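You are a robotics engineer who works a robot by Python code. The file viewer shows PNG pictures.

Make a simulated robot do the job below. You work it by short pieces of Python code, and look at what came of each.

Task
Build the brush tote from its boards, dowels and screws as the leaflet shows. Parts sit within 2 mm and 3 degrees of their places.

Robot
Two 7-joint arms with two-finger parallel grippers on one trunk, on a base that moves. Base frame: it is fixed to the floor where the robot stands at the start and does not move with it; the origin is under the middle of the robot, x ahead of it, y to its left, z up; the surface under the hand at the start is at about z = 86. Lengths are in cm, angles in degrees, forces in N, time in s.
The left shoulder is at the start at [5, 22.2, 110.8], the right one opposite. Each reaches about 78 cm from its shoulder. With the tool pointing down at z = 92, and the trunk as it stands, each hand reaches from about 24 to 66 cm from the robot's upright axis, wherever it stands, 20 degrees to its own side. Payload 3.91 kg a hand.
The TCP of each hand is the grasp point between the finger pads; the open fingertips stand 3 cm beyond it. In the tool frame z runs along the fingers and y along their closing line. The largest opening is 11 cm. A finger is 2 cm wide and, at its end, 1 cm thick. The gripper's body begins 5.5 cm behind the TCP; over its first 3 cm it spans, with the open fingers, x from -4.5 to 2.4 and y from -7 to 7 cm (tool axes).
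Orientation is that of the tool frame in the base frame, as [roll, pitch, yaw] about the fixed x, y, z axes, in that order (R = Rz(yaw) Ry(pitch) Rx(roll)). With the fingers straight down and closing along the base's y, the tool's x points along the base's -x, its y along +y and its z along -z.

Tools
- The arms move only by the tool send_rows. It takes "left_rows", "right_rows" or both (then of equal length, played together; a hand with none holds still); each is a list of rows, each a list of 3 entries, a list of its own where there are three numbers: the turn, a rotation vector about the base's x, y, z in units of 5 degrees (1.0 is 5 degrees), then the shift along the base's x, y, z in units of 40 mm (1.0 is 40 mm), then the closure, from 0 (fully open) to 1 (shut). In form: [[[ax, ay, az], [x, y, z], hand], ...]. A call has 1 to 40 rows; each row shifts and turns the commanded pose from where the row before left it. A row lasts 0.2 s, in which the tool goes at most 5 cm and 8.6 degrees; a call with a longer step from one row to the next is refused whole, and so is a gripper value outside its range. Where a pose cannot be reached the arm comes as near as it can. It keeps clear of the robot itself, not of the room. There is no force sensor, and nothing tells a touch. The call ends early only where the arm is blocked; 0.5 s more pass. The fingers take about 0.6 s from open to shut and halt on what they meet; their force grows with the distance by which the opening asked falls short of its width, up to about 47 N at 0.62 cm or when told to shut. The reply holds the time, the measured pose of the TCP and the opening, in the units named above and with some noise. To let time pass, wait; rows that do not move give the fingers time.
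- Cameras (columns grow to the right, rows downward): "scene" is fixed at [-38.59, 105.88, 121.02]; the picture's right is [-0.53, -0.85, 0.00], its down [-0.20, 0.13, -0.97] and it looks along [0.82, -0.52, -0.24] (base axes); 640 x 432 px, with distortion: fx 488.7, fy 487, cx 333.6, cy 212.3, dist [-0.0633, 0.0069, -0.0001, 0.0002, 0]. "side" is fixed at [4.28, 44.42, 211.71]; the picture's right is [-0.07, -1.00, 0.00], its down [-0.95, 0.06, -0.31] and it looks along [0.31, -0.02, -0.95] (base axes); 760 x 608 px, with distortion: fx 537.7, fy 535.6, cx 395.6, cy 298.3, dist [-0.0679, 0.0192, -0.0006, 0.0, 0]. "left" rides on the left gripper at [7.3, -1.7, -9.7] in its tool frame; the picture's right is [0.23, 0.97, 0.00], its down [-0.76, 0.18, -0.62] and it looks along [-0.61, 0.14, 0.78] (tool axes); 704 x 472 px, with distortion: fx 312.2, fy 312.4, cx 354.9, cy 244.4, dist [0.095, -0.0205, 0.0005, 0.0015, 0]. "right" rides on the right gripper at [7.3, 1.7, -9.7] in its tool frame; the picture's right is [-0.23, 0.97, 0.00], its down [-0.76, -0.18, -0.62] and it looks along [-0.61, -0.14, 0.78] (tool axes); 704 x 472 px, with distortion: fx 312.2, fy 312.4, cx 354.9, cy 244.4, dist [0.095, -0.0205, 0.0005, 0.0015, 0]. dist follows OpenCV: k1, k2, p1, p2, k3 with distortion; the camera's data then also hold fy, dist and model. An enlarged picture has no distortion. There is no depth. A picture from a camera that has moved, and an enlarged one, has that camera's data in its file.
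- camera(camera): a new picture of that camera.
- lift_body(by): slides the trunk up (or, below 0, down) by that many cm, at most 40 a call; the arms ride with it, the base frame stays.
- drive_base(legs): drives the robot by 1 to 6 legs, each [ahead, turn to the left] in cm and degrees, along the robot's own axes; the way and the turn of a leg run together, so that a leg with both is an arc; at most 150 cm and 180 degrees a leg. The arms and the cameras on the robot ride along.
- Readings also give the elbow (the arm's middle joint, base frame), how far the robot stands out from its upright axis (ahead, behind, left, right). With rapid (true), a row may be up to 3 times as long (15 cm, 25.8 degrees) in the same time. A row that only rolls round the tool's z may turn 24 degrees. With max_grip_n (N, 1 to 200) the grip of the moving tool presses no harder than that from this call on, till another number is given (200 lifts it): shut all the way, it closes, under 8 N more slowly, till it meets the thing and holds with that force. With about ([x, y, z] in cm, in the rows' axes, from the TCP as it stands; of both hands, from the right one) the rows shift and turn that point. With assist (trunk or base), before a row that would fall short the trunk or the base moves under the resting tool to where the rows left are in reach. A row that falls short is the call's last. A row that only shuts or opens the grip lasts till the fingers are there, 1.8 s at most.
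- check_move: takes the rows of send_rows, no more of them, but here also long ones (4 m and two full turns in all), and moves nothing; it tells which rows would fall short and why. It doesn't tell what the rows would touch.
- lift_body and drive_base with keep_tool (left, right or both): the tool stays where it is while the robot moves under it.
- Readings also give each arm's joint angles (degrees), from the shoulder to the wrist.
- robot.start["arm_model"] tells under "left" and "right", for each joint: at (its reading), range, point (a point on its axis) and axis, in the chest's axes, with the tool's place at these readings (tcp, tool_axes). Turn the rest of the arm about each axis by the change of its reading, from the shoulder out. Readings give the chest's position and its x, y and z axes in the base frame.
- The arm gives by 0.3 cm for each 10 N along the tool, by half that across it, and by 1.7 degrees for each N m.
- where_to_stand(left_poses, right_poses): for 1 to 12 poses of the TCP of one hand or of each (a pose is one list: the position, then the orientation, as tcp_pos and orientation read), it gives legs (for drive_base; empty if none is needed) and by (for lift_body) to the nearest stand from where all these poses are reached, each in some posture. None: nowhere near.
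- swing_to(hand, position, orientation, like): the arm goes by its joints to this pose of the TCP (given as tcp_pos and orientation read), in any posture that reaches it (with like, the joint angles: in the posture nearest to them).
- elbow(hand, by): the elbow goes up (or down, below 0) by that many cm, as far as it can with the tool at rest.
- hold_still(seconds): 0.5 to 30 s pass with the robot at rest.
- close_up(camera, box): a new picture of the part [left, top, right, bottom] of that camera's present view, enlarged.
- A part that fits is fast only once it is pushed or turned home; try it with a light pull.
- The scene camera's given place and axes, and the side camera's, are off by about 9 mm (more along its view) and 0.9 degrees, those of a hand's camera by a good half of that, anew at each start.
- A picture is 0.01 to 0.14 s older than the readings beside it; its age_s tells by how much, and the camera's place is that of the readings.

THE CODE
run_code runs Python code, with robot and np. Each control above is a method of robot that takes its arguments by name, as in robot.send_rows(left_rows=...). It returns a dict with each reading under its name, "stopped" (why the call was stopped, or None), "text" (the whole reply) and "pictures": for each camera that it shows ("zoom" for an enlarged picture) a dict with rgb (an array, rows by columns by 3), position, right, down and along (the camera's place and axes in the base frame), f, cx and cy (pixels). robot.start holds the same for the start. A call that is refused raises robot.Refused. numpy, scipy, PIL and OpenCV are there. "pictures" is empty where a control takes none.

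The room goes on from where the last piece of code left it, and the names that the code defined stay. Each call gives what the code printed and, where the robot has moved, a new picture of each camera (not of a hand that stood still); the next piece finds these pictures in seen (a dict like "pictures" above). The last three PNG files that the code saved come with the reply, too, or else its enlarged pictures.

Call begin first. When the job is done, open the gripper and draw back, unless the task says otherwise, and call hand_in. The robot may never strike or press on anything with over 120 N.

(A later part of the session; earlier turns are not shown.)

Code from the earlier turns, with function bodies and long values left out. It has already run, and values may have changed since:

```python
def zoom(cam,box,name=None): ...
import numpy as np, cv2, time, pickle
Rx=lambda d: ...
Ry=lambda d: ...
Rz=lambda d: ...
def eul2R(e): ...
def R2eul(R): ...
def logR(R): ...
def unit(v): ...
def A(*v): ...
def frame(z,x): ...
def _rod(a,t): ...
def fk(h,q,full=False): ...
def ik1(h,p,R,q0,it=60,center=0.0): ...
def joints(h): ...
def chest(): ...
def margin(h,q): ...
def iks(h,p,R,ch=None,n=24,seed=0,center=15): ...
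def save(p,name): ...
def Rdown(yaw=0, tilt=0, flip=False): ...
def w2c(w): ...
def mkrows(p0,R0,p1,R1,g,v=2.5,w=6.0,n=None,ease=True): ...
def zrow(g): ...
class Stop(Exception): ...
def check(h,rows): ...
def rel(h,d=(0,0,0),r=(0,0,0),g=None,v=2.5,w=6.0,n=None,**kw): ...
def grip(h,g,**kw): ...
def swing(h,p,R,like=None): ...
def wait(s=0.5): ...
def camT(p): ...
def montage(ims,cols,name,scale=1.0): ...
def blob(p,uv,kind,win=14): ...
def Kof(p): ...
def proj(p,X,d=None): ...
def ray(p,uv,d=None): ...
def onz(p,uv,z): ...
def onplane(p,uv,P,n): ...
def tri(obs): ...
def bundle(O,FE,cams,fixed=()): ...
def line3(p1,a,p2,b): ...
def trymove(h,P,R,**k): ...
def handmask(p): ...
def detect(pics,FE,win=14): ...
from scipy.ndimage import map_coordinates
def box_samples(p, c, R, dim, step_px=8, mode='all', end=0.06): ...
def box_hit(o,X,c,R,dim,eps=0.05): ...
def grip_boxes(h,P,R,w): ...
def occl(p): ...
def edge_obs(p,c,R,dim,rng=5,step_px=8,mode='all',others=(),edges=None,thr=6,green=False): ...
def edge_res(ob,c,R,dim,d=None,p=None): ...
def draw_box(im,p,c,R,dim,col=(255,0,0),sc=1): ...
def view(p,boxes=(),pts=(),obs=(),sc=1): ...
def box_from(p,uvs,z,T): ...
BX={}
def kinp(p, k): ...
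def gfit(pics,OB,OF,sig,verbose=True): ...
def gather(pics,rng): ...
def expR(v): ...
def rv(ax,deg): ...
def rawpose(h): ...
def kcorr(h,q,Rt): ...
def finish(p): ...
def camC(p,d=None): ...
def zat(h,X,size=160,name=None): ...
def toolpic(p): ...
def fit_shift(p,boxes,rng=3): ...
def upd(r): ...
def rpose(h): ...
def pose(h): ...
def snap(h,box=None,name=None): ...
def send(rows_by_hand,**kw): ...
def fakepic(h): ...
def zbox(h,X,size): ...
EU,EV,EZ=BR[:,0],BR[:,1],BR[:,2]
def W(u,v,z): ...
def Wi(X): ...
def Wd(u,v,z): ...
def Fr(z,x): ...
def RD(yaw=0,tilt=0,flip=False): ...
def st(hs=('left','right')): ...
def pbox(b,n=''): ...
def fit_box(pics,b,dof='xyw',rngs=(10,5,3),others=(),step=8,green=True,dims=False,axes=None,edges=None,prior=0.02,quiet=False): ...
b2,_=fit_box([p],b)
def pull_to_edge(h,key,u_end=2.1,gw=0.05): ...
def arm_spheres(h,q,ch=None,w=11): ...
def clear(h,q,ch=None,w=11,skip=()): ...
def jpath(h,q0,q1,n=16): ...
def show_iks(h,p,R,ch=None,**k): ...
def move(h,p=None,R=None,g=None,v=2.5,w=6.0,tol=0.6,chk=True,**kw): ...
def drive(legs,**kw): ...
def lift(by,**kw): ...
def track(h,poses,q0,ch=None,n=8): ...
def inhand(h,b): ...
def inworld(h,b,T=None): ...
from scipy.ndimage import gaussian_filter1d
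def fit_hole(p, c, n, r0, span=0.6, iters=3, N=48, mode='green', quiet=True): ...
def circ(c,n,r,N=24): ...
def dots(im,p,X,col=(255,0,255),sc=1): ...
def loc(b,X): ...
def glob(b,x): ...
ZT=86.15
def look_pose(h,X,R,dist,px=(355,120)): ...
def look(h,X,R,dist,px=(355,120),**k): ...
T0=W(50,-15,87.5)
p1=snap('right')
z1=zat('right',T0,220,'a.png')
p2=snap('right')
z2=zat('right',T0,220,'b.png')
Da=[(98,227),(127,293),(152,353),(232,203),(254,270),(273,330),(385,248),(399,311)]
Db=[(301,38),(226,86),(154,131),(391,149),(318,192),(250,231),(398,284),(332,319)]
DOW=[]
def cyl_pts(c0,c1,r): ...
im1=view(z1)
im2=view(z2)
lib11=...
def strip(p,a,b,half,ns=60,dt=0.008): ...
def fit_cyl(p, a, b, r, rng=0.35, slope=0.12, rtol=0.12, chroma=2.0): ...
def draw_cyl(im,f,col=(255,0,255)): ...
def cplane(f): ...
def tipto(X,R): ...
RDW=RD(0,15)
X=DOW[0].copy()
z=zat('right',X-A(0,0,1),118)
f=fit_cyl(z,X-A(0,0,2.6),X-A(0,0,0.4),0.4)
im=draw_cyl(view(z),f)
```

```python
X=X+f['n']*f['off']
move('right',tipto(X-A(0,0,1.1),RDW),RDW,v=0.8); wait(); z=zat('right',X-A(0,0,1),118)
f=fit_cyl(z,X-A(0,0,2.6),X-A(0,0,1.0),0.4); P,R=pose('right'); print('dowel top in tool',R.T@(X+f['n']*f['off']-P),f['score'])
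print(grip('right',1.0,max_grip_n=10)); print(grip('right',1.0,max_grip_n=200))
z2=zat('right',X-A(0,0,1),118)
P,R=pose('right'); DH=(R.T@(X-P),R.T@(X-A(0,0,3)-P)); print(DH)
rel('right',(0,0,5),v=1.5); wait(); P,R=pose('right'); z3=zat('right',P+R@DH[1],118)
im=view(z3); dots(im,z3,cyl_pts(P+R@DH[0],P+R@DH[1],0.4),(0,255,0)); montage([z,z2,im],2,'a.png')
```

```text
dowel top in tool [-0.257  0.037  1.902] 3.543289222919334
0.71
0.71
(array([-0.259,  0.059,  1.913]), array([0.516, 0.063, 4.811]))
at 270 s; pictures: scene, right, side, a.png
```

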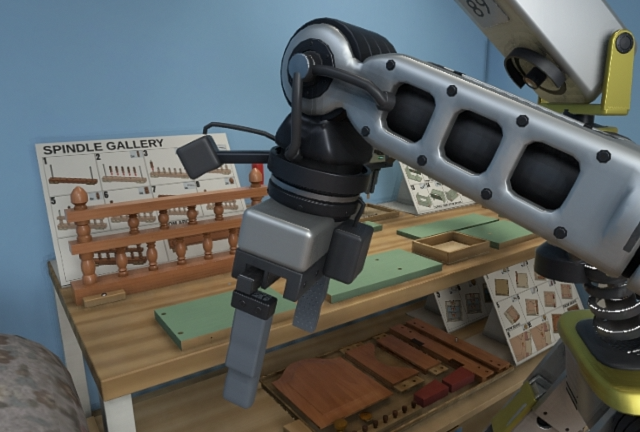

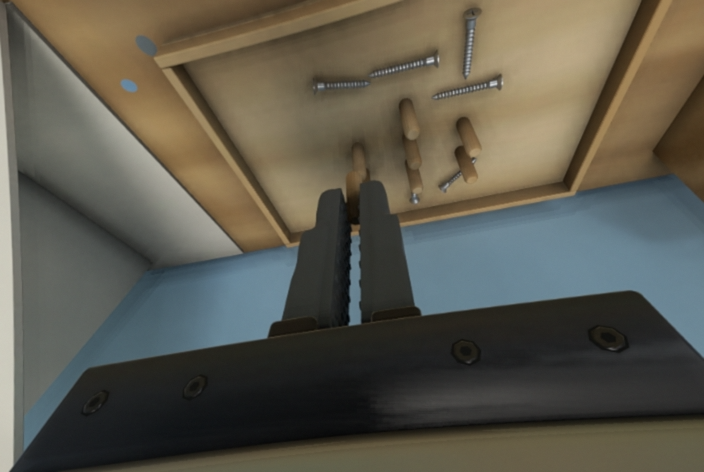

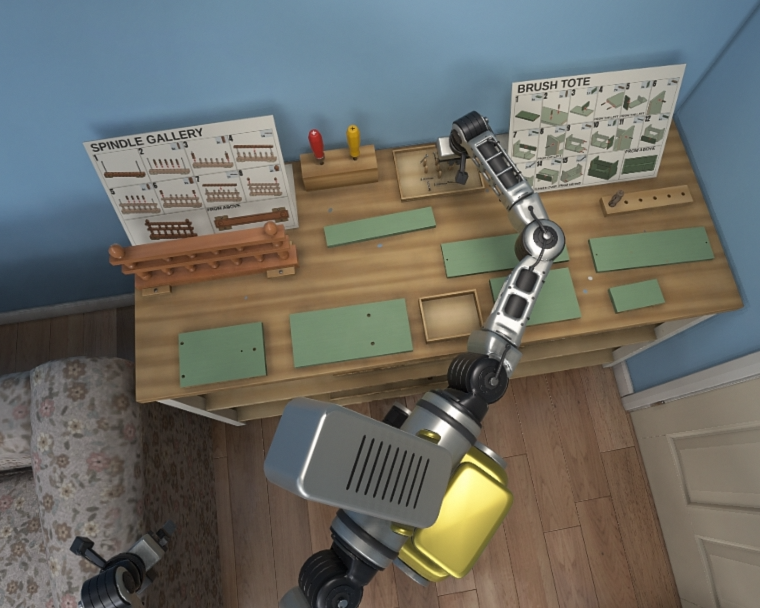

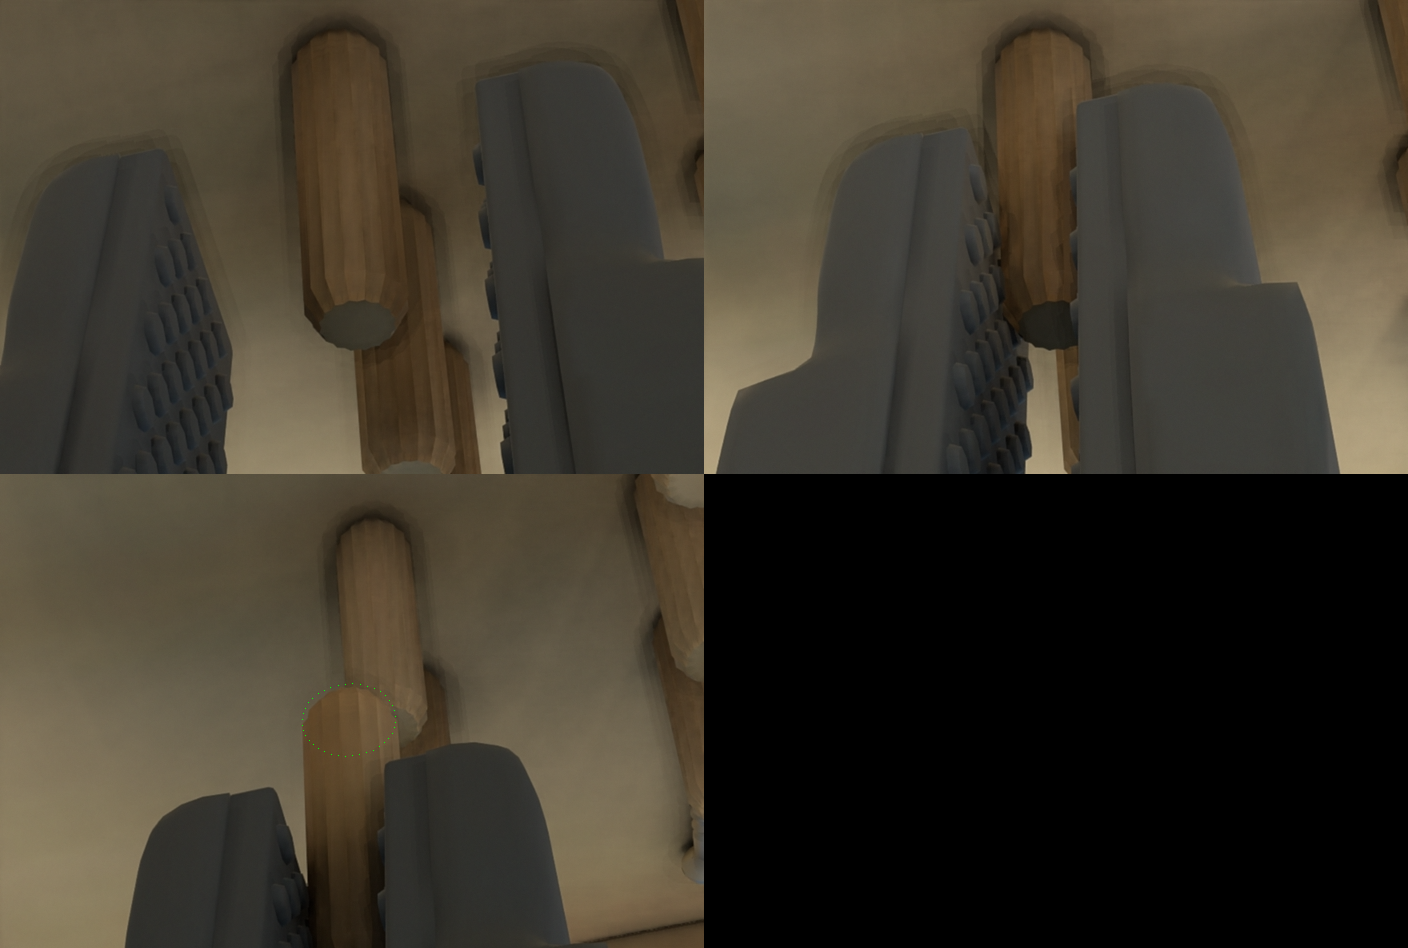

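```python
move('right',W(36,-16,102),RDW,v=3)
RP=RD(0,20)
o=show_iks('left',W(-6,16,100),RP,n=14)
```

```text
margin 17 [ 111.   12.  -90.  127.  -90.   75. -107.] elbow [-25.  42. 122.] clear (10.5, 'boards', 12) path (10.5, 'boards', 12)
   margin 17 [115.  12. -92. 127.  92. -71.  72.] elbow [-25.  41. 123.] clear (10.5, 'boards', 12) path (10.5, 'boards', 12)
at 272 s; pictures: scene, right, side
```

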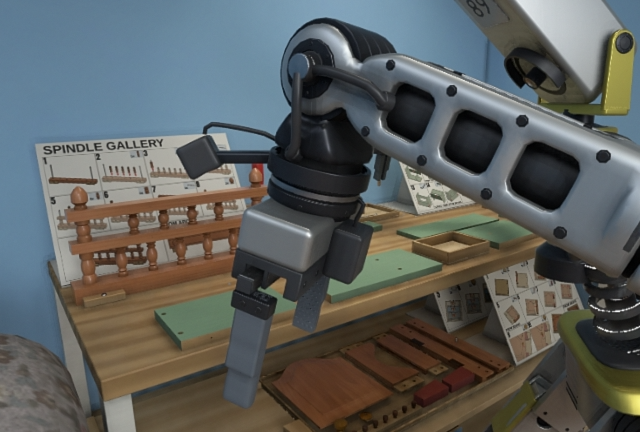

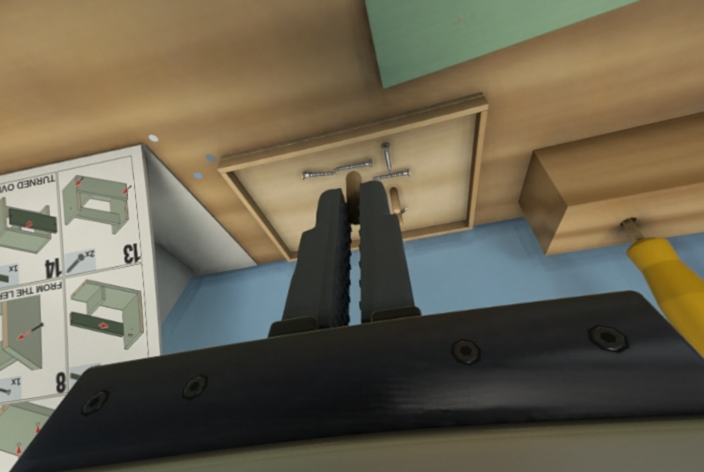

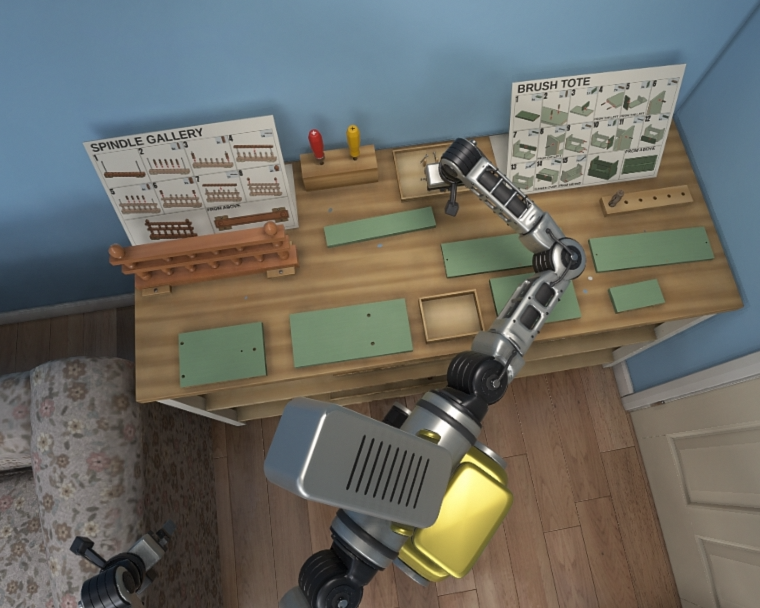

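```python
RP=RD(0,12)
swing('left',W(-2,18,100),RP,like=[112,12,-92,120,92,-71,72]); st('left')
p=snap('left'); bs,ob=fit_box([p],[W(8.5,11,ZT+0.8),Rz(4.6-90),A(28,13,1.6)]); pbox(bs); v0=Wi(bs[0])[1]
move('left',tipto(W(0.2,v0,90),RP),RP,v=3)
move('left',tipto(W(0.2,v0,86.85),RP),RP,v=1.5)
move('left',tipto(W(10.2,v0,86.85),RP),RP,v=1.0); st('left')
move('left',tipto(W(9,v0,90),RP),RP,v=1.5)
bs=[W(17.7,v0,ZT+0.8),Rz(4.6-90),A(28,13,1.6)]
p1=look('left',glob(bs,(3,0,.8)),RD(0,10),27,px=(355,130)); st('left')
z1=zat('left',glob(bs,(4.5,0,.8)),260)
bs,ob=fit_box([p1,z1],bs,dof='xyzw'); pbox(bs); BX['base']=bs
def find_hole(z,c,n,r=0.4,srch=1.0):
    uv=blob(z,proj(z,c)[0],'dark',int((srch+r)*z['f']/np.linalg.norm(c-z['o']))+4)
    if uv is not None: c=onplane(z,uv,c,n)[0]
    return fit_hole(z,c,n,r)
for x in((4.5,3.4),(4.5,-3.4)):
    f=find_hole(z1,glob(bs,(*x,.8)),EZ); print(loc(bs,f[0]),f[1:])
montage([view(p1,[bs]),view(z1,[bs])],2,'a.png')
```

```text
left uvz [ -2.03  17.96 100.11] z [ 0.213  0.005 -0.977] x [-0.977 -0.005 -0.213] w 10.44 q [110.   9. -92. 112.  99. -77.  59.] elb [-23.  41. 121.]
  fit n=157 med 0.51 px, inl 0.98
 c [ 8.68 11.07 86.95] X [-0.008 -1.     0.   ] Y [ 1.    -0.008  0.   ] Z [0. 0. 1.] [28.  13.   1.6]
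left uvz [ 9.51 11.09 89.71] z [ 0.206  0.004 -0.979] x [-0.979 -0.002 -0.206] w 10.44 q [  97.  -17. -102.   79.   90.  -71.   52.] elb [-14.  31. 114.]
Traceback (most recent call last):
  File "code54", line 10, in <module>
    p1=look('left',glob(bs,(3,0,.8)),RD(0,10),27,px=(355,130)); st('left')
  File "code45", line 5, in look
    move(h,look_pose(h,X,R,dist,px),R,**{**dict(v=3,w=8),**k}); wait(); return snap(h)
    ~~~~^^^^^^^^^^^^^^^^^^^^^^^^^^^^^^^^^^^^^^^^^^^^^^^^^^^^^^
Stop: not moved: left hand would fall short: row 4, 5, 6 (row 4: joint 2 at its end (1 is at the shoulder); short by 0.3 cm and 0.0 degrees; no clear posture reaches the last pose from here; it does with the tool turned by [-15.0, -1.0, -3.0] degrees about the base axes; with assist the robot looks for a place from which the rows are in reach)
at 284 s; pictures: scene, left, side
```

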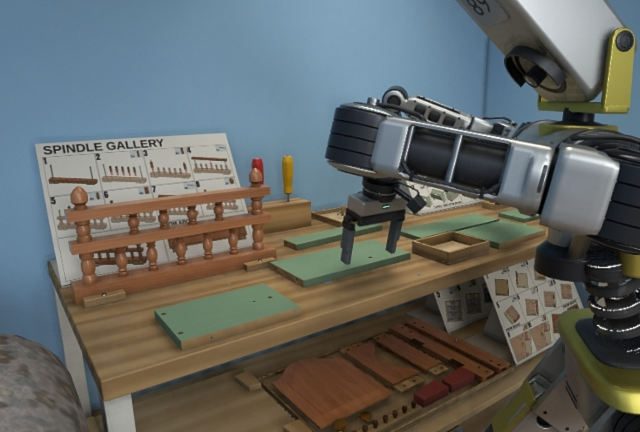

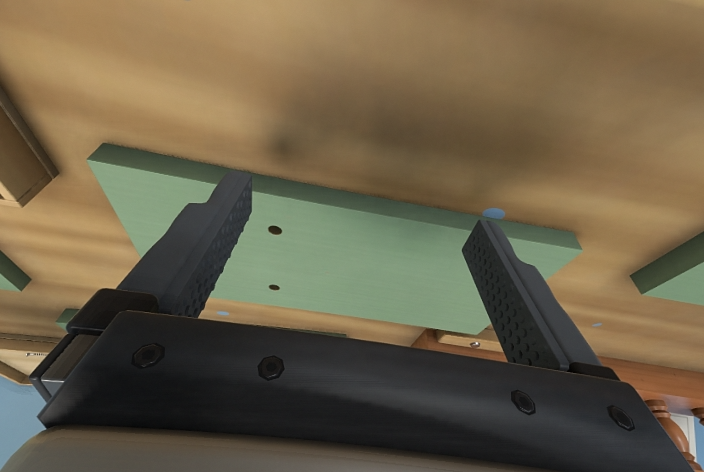

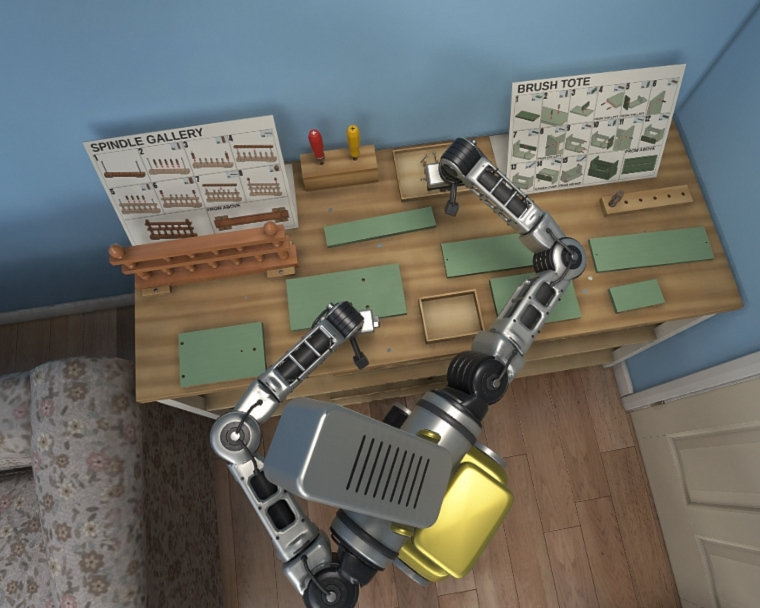

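```python
Hf=glob(bs,(4.5,3.5,.8)); Hn=glob(bs,(4.5,-3.5,.8))
RO=RD(-35,30)
p1=look('left',(Hf+Hn)/2,RO,28,px=(355,170)); st('left')
z1=zat('left',(Hf+Hn)/2,200)
bs,ob=fit_box([p1,z1],bs,dof='xyw'); pbox(bs); BX['base']=bs
for x in((4.5,3.4),(4.5,-3.4)):
    f=find_hole(z1,glob(bs,(*x,.8)),EZ); print(loc(bs,f[0]),f[1:])
RI=RD(55,15)
move('right',tipto(Hf+A(0,0,8),RI),RI,v=3,w=8); wait(); st('right')
p2=snap('right'); z2=zat('right',(Hf+Hn)/2,330)
b2,ob=fit_box([p2,z2],bs,dof='xyzw'); pbox(b2)
for x in((4.5,3.4),(4.5,-3.4)):
    f=find_hole(z2,glob(b2,(*x,.8)),EZ); print(loc(b2,f[0]),f[1:])
montage([view(p1,[bs]),view(z1,[bs]),view(p2,[b2]),view(z2,[b2])],2,'a.png')
```

```text
left uvz [ 8.58 12.72 99.54] z [ 0.413 -0.284 -0.866] x [-0.712  0.493 -0.501] w 10.44 q [ 99.   1. -89.  96.  90. -62.  18.] elb [-19.  39. 115.]
  fit n=318 med 0.65 px, inl 0.70
 c [17.69 11.06 86.95] X [-0. -1.  0.] Y [ 1. -0.  0.] Z [0. 0. 1.] [28.  13.   1.6]
Traceback (most recent call last):
  File "code55", line 8, in <module>
    f=find_hole(z1,glob(bs,(*x,.8)),EZ); print(loc(bs,f[0]),f[1:])
      ^^^^^^^^^
NameError: name 'find_hole' is not defined
at 286 s; pictures: scene, left, side, 444_zoom.png
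```

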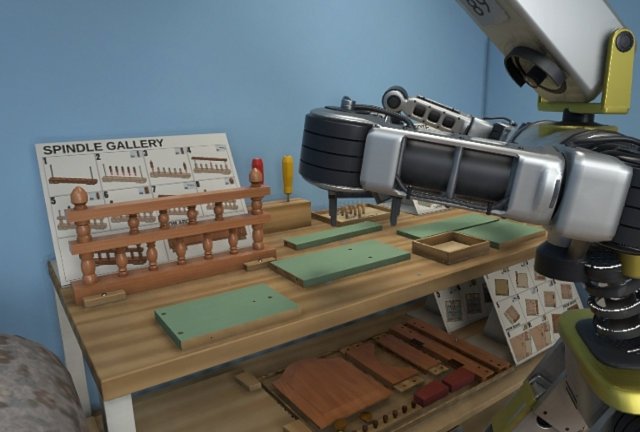

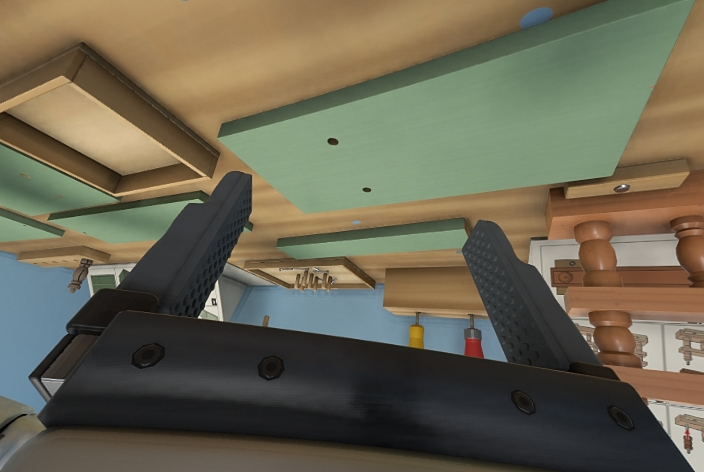

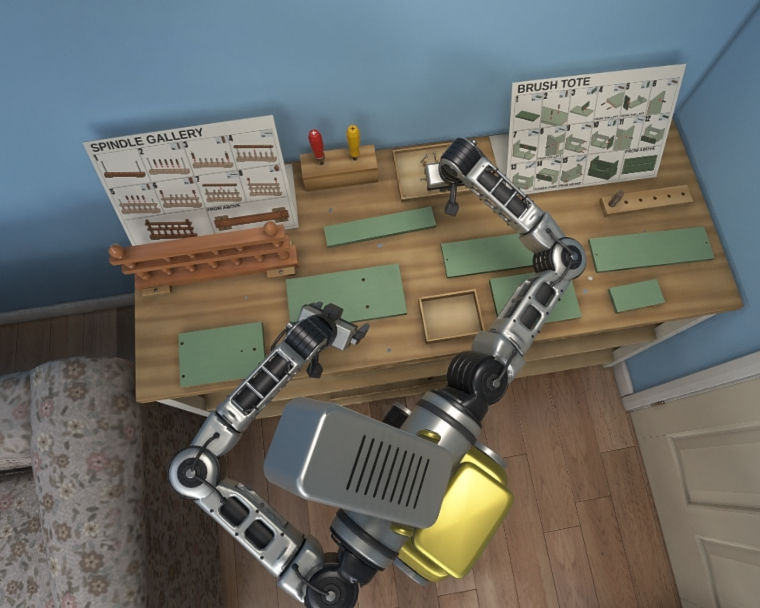

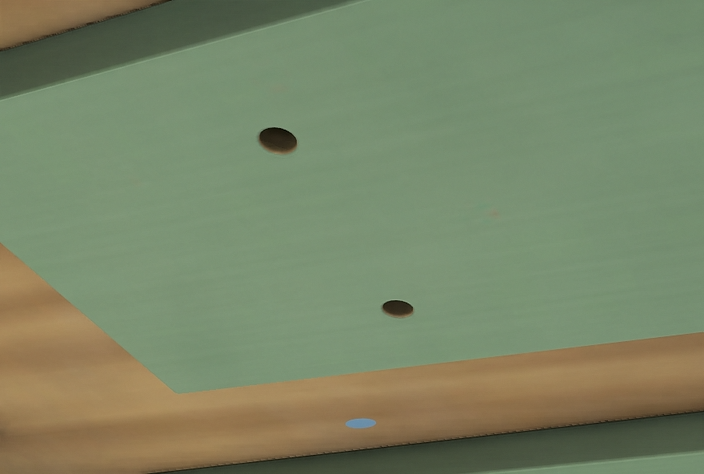

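```python
def find_hole(z,c,n,r=0.4,srch=1.0):
    uv=blob(z,proj(z,c)[0],'dark',int((srch+r)*z['f']/np.linalg.norm(c-z['o']))+4) if srch else None
    if uv is not None: c=onplane(z,uv,c,n)[0]
    return fit_hole(z,c,n,r)
p1=look('left',(Hf+Hn)/2,RO,35,px=(355,185)); st('left')
RI=RD(55,15)
move('right',tipto(Hf+A(0,0,8),RI),RI,v=3,w=8); wait(); st('right')
p2=snap('right'); z2=zat('right',(Hf+Hn)/2,330)
b2,ob=fit_box([p2,z2],bs,dof='xyzw'); pbox(b2)
for x in((4.5,3.4),(4.5,-3.4)):
    f=find_hole(z2,glob(b2,(*x,.8)),EZ); print(loc(b2,f[0]),f[1:])
z1=zat('left',(Hf+Hn)/2,200)
montage([view(z1,[b2]),view(p2,[b2]),view(z2,[b2])],2,'a.png')
```

```text
left uvz [  2.55  15.9  102.23] z [ 0.41  -0.287 -0.866] x [-0.706  0.5   -0.501] w 10.44 q [102.  13. -86. 109.  94. -64.  19.] elb [-24.  43. 117.]
right uvz [20.79  5.83 98.69] z [ 0.148  0.21  -0.966] x [-0.555 -0.791 -0.257] w 0.71 q [ 114.   76. -104.  122.   92.  -83.   34.] elb [ 16. -26. 114.]
  fit n=167 med 0.09 px, inl 0.99
 c [17.5  11.   86.78] X [-0.001 -1.     0.   ] Y [ 1.    -0.001  0.   ] Z [0. 0. 1.] [28.  13.   1.6]
[4.796 3.495 0.8  ] (np.float64(0.4310807020974002), 0.004989364737915808, 1.0)
[ 4.399 -3.397  0.8  ] (np.float64(0.1975879361003364), 0.01760100423467595, 0.5)
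at 291 s; pictures: scene, right, left, side, a.png
```

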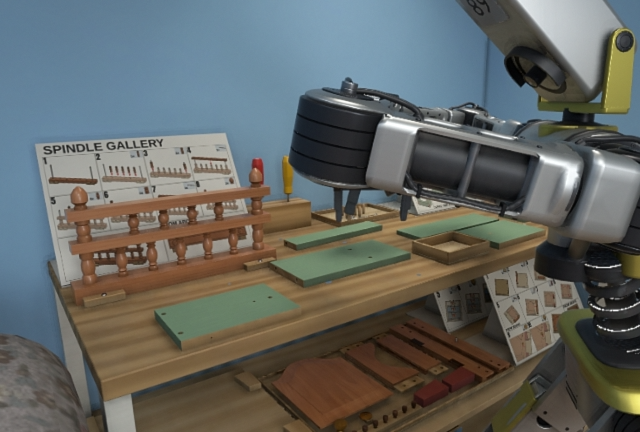

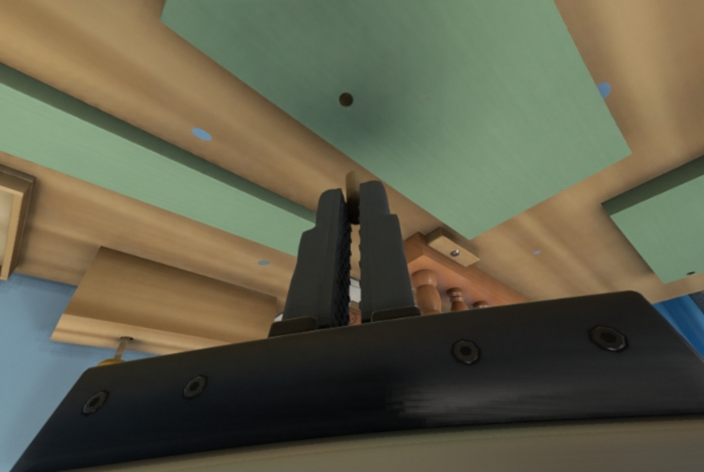

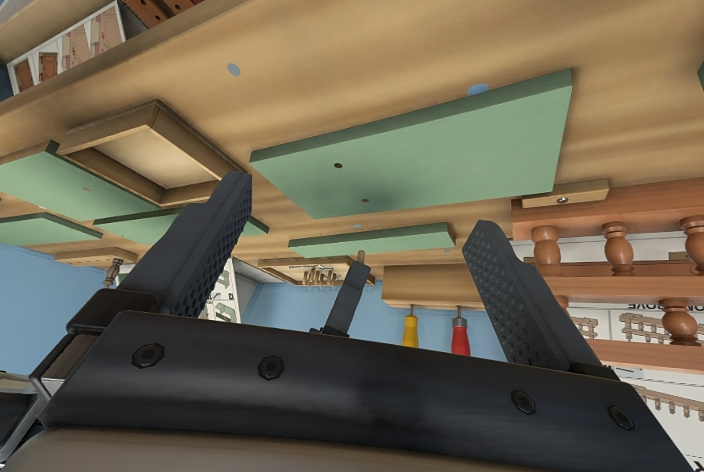

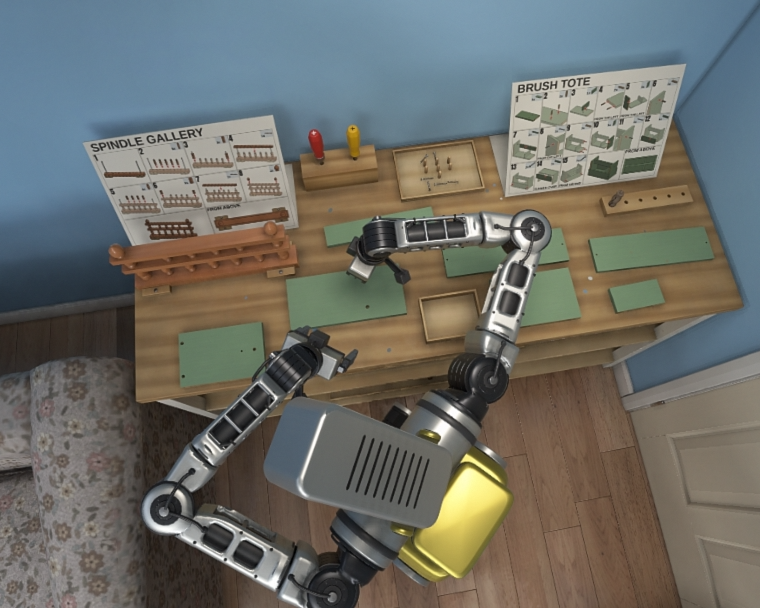

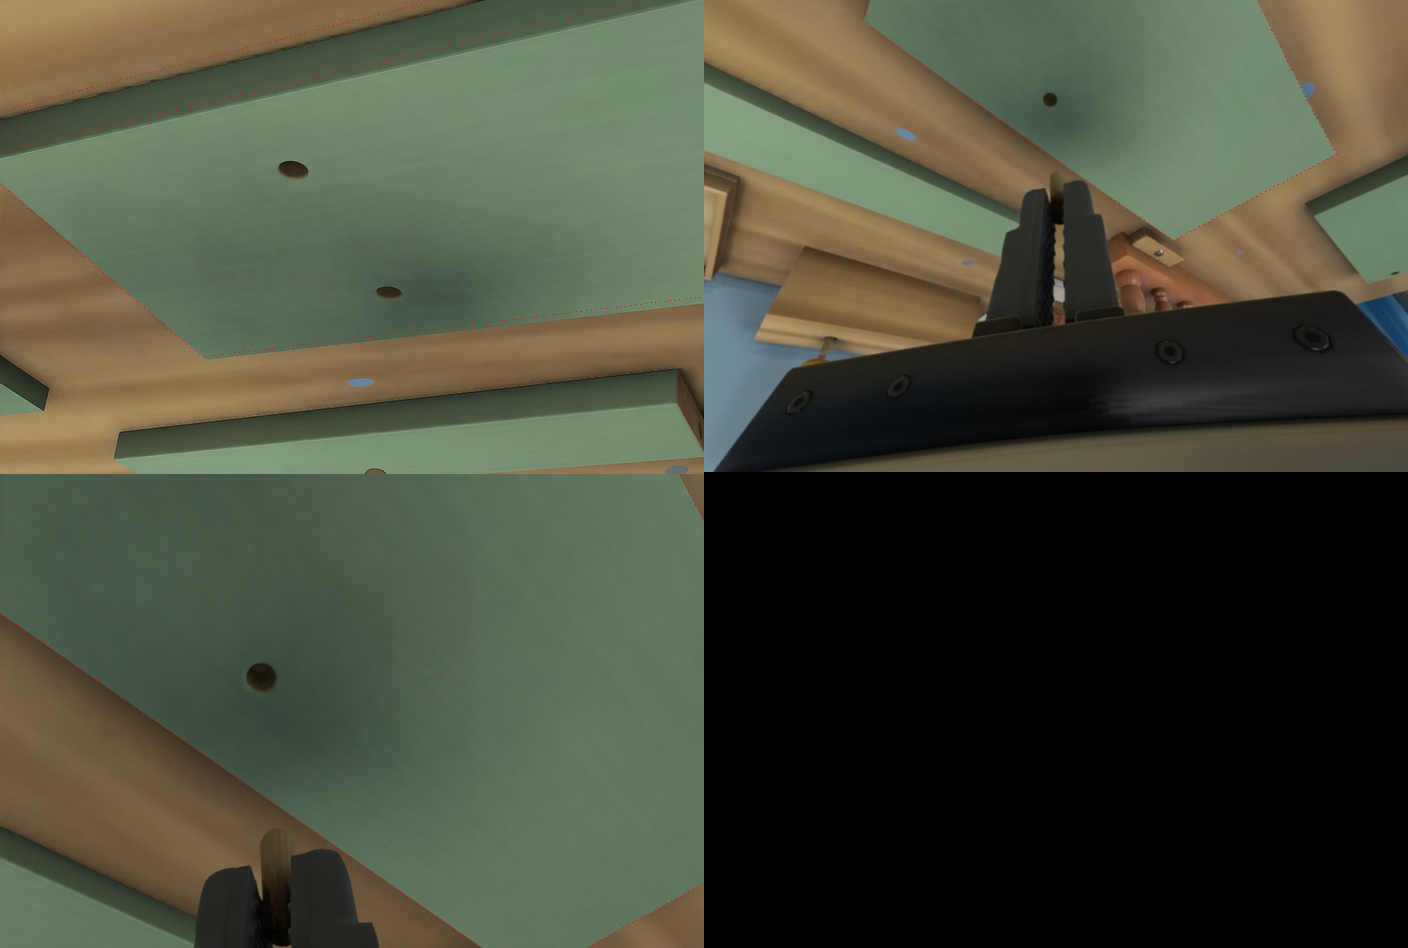

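```python
lib12 = r'''
def find_hole(z,c,n,r=0.4,srch=1.0):
    uv=blob(z,proj(z,c)[0],'dark',int((srch+r)*z['f']/np.linalg.norm(c-z['o']))+4) if srch else None
    if uv is not None: c=onplane(z,uv,c,n)[0]
    return fit_hole(z,c,n,r)
def pin_world(h,PH):
    P,R=pose(h); return P+R@PH[0],P+R@PH[1]
def pin_vs_hole(h,PH,H,cams,r=0.4,rh=0.42,seg=(0.25,1.3),rng=0.35,mode='green',name='a.png',span=0.6,size=118):
    N=[];E=[];ims=[];T=[]
    for c in cams:
        top,bot=pin_world(h,PH); z=zat(c,(H+bot)/2+A(0,0,0.4),size); top,bot=pin_world(h,PH); d=unit(top-bot)
        f=fit_cyl(z,bot+d*seg[0],bot+d*seg[1],r,rng=rng); hf=fit_hole(z,H,EZ,rh,span=span,mode=mode)
        dd=unit(f['b']-f['a']); b=f['a']-dd*seg[0]; n=unit(np.cross(EZ,b-z['o'])); n*=np.sign(n@f['n'])
        e=(hf[0]-b)@n; N.append(n[:2]); E.append(e); T.append(np.degrees(dd@n))
        print('  %s: off %.3f tilt %.1f r %.3f score %.1f | hole r %.3f use %.2f | pin shift %.2f'%(c,e,T[-1],f['r'],f['score'],hf[1],hf[3],f['off']))
        im=draw_cyl(view(z),f); dots(im,z,circ(hf[0],EZ,hf[1],50),(255,255,0)); dots(im,z,circ(b,dd,r*0.7,30),(0,255,255)); ims.append(im)
    if name: montage(ims,2,name)
    s=np.linalg.lstsq(np.array(N),np.array(E),rcond=None)[0]; t=np.linalg.lstsq(np.array(N),np.array(T),rcond=None)[0]
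    return A(s[0],s[1],0),A(t[0],t[1],0)
def press(h,depth,step=0.25,limit=0.8,d=(0,0,-1),g=None,quiet=False):
    # steps along d; the arm gives 0.03 cm per N, so the lag of the reading tells the force
    d=unit(d); P0_=pose(h)[0]; done=0; log=[]
    while done<depth-1e-6:
        s=min(step,depth-done); r=rel(h,d*s,n=1,g=g); done+=s; dp=pose(h)[0]-P0_; lag=done-dp@d; log.append((round(done,2),round(float(lag),2)))
        if r['stopped'] or lag>limit: break
    if not quiet: print('press (sent,lag):',log,'side',(dp-d*(dp@d)).round(2))
    return done,lag
'''
open('lib12.py','w').write(lib12); exec(lib12)
H=glob(b2,(4.8,3.5,.8)); top,bot=pin_world('right',DH)
rel('right',H+A(0,0,0.9)-bot,v=2); wait()
s,t=pin_vs_hole('right',DH,H,['right','left']); print(s,t)
```

```text
right: off 0.023 tilt -0.3 r 0.402 score 3.2 | hole r 0.433 use 1.00 | pin shift -0.04
  left: off 0.158 tilt -0.3 r 0.388 score 3.5 | hole r 0.434 use 0.98 | pin shift 0.10
[0.086 0.136 0.   ] [ 0.115 -0.327  0.   ]
at 292 s; pictures: scene, right, side, a.png
```

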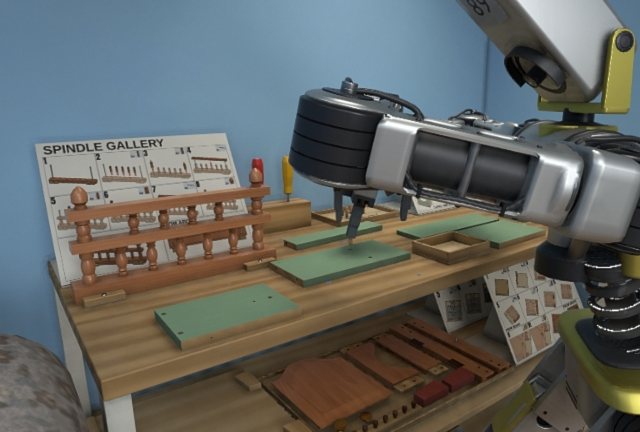

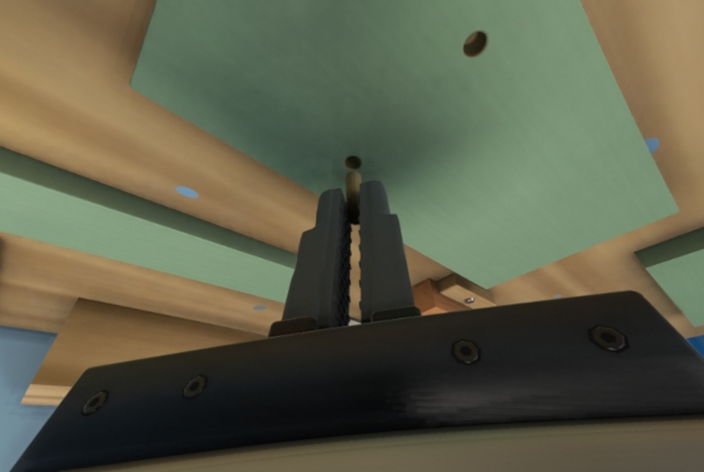

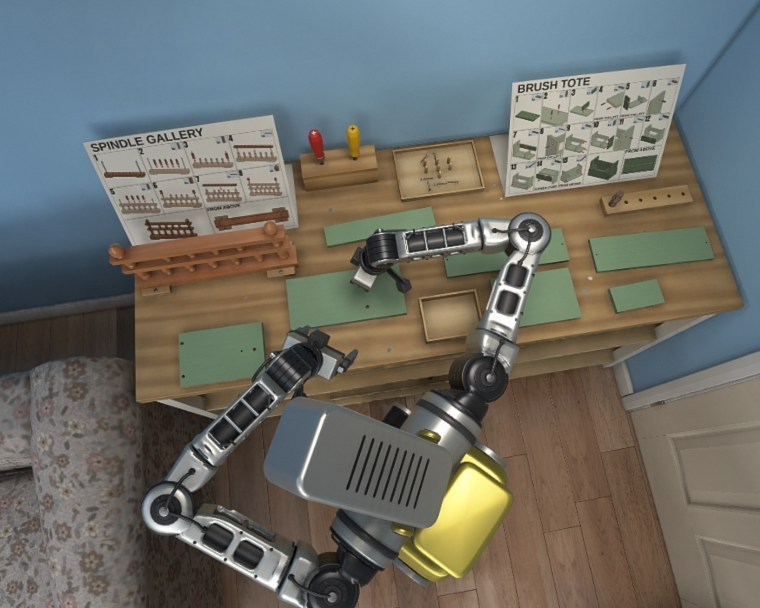

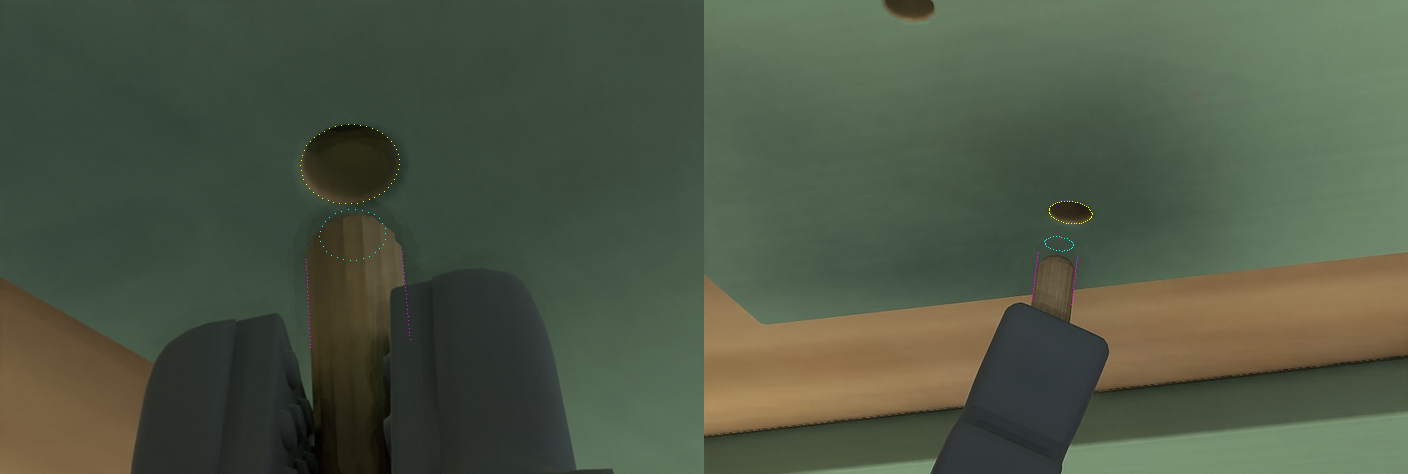

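```python
rel('right',s); wait()
s,t=pin_vs_hole('right',DH,H,['right','left'],seg=(0.4,1.3)); print(s,t)
if np.linalg.norm(s)<0.12:
    rel('right',s*0.7+A(0,0,-0.5),n=2)
    press('right',1.9,step=0.2,limit=0.6)
    top,bot=pin_world('right',DH); print('bottom z',bot[2],'hole z',H[2])
    montage([zat('right',H+A(0,0,1),118),zat('left',H+A(0,0,1),118)],2,'b.png')
```

```text
right: off -0.001 tilt -0.3 r 0.402 score 3.0 | hole r 0.434 use 1.00 | pin shift -0.04
  left: off -0.031 tilt -0.0 r 0.391 score 4.2 | hole r 0.435 use 0.98 | pin shift 0.02
[-0.02  -0.025  0.   ] [ 0.303 -0.13   0.   ]
press (sent,lag): [(0.2, 0.03), (0.4, 0.07), (0.6, 0.04), (0.8, 0.03), (1.0, 0.15), (1.2, 0.19), (1.4, 0.35), (1.6, 0.38), (1.8, 0.33), (1.9, 0.39)] side [0.06 0.01 0.  ]
bottom z 86.55454626253118 hole z 87.57861566755413
at 299 s; pictures: scene, right, side, a.png, b.png
```

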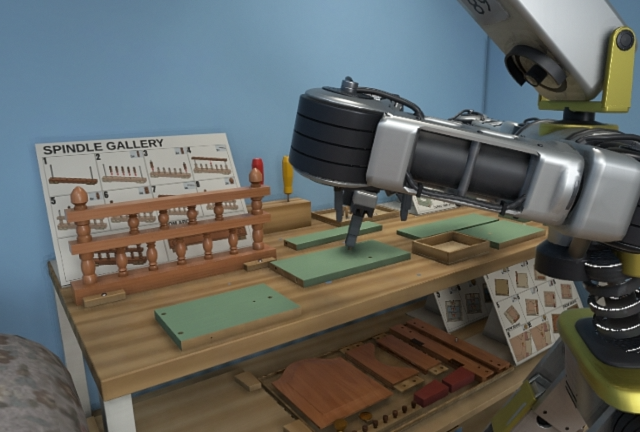

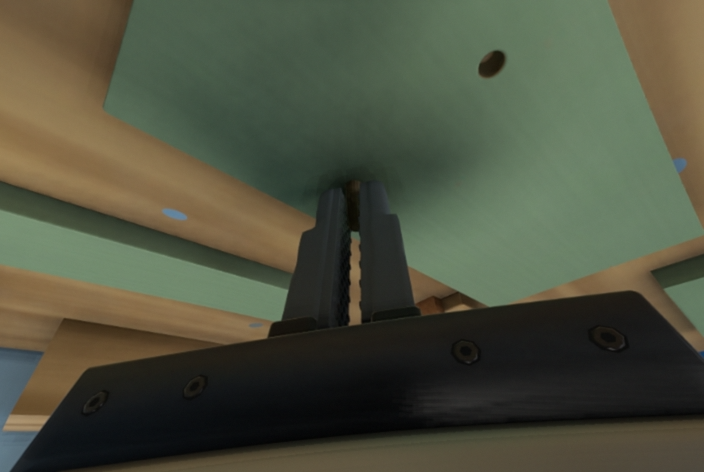

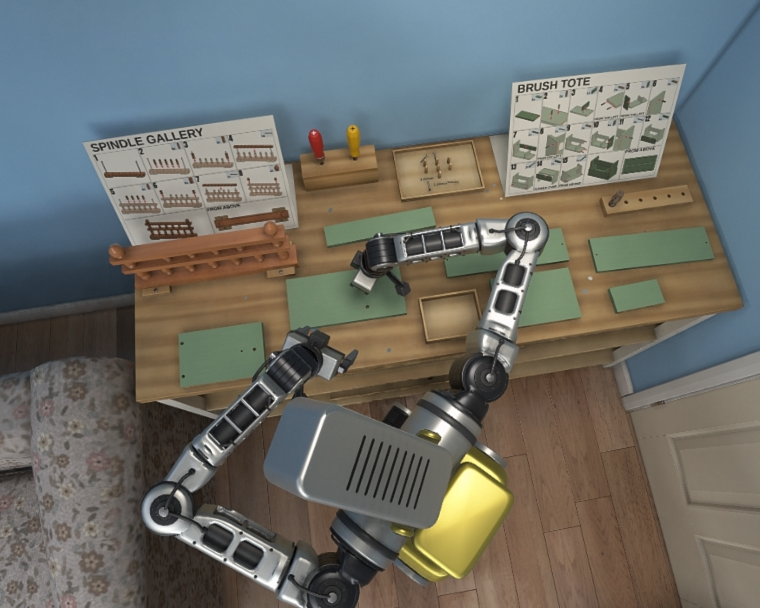

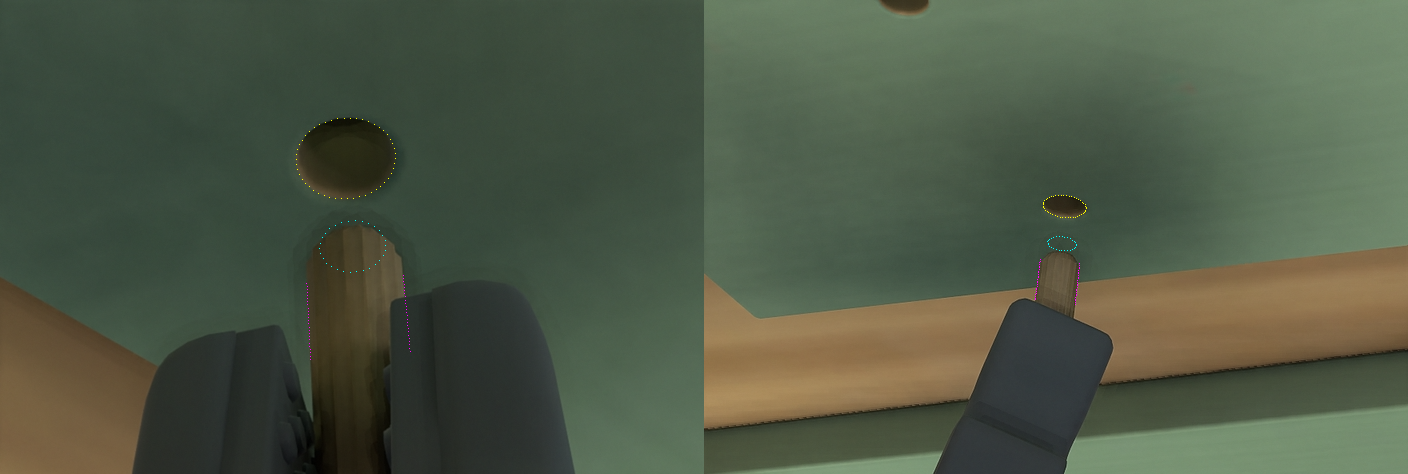

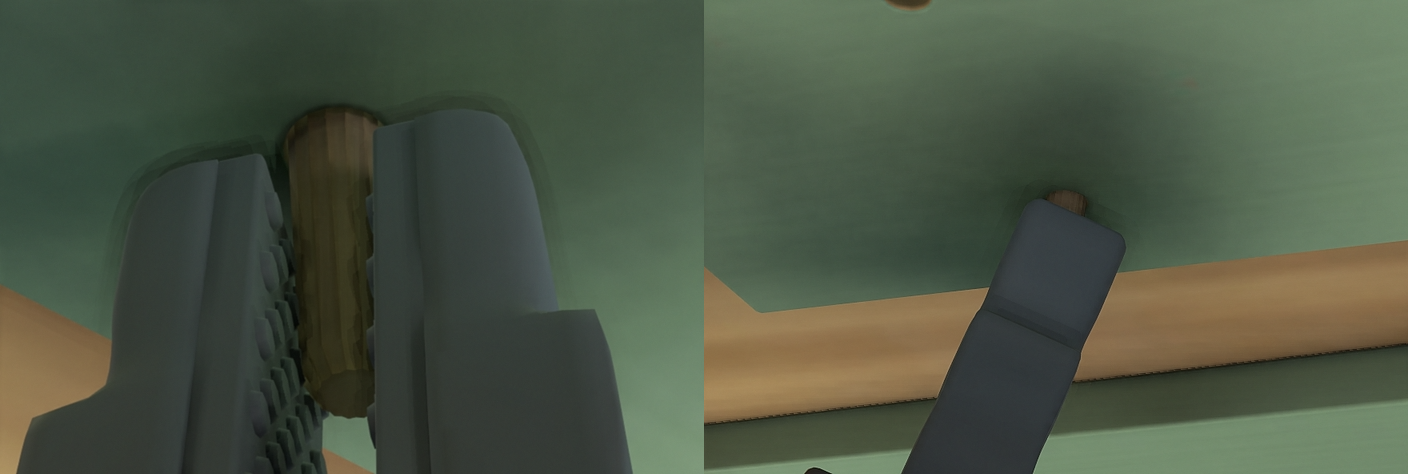

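```python
def ov(c,PH,h='right',r=0.28):
    z=zat(c,H+A(0,0,1.2),118); top,bot=pin_world(h,PH); im=view(z); dots(im,z,circ(top,top-bot,r,40),(0,255,255)); return im
i1=ov('right',DH)
press('right',0.6,step=0.15,limit=0.45)
i2=ov('right',DH); top,bot=pin_world('right',DH); print('bottom z',bot[2],'hole z',H[2])
montage([i1,i2,zat('left',H+A(0,0,1),118)],2,'b.png')
```

```text
press (sent,lag): [(0.15, -0.05), (0.3, -0.07), (0.45, -0.15), (0.6, -0.09)] side [ 0.05 -0.01  0.  ]
bottom z 85.87070155085516 hole z 87.57861566755413
at 301 s; pictures: scene, right, side, b.png
```

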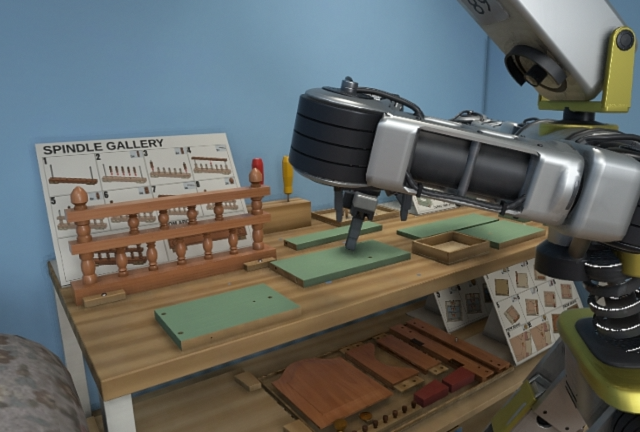

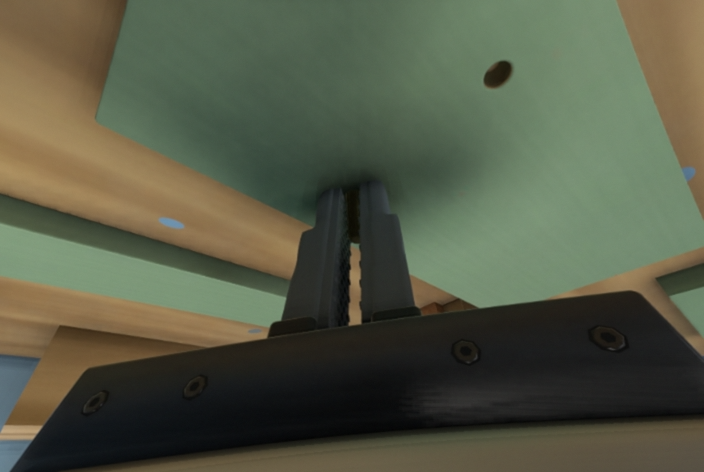

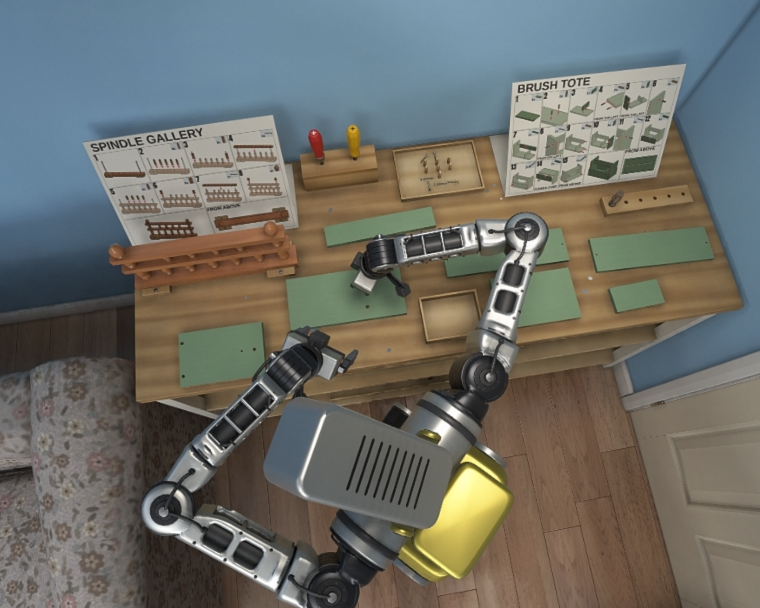

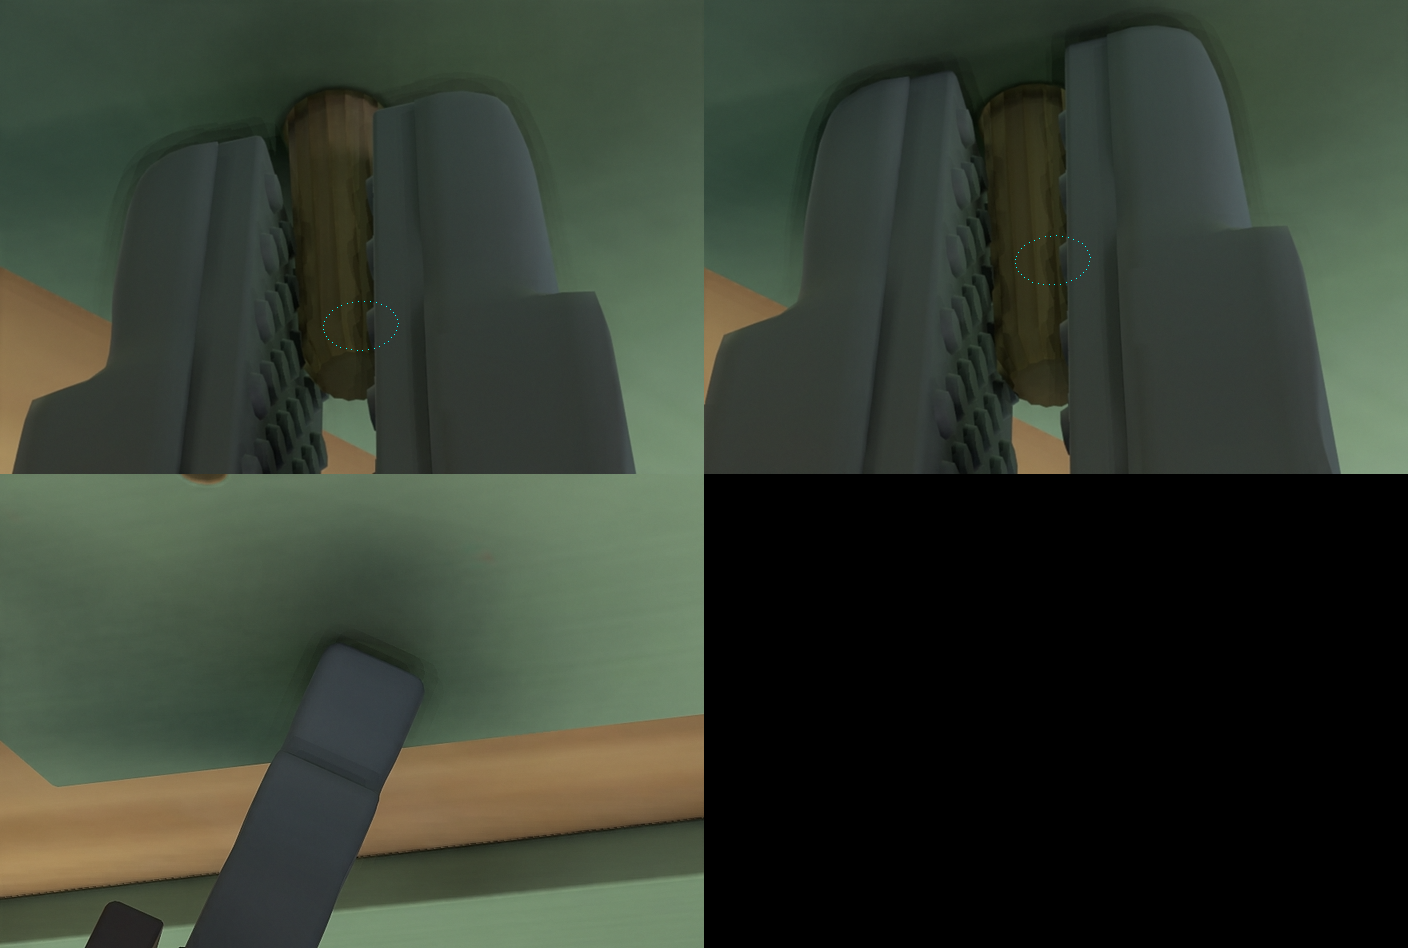

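```python
rel('right',(0,0,0.3),n=1); print(grip('right',w2c(1.8),max_grip_n=200)); rel('right',(0,0,1.0),v=0.5); wait()
print(grip('right',1.0)); wait()
zr0=zat('right',H+A(0,0,1.2),118); zl0=zat('left',H+A(0,0,1),118)
press('right',1.4,step=0.2,limit=0.9)
montage([zr0,zl0,zat('right',H+A(0,0,1.2),118),zat('left',H+A(0,0,1),118)],2,'b.png')
```

```text
1.8
0.61
press (sent,lag): [(0.2, 0.12), (0.4, 0.32), (0.6, 0.49), (0.8, 0.54), (1.0, 0.66), (1.2, 0.73), (1.4, 0.85)] side [-0.02 -0.12  0.  ]
at 307 s; pictures: scene, right, side, b.png
```

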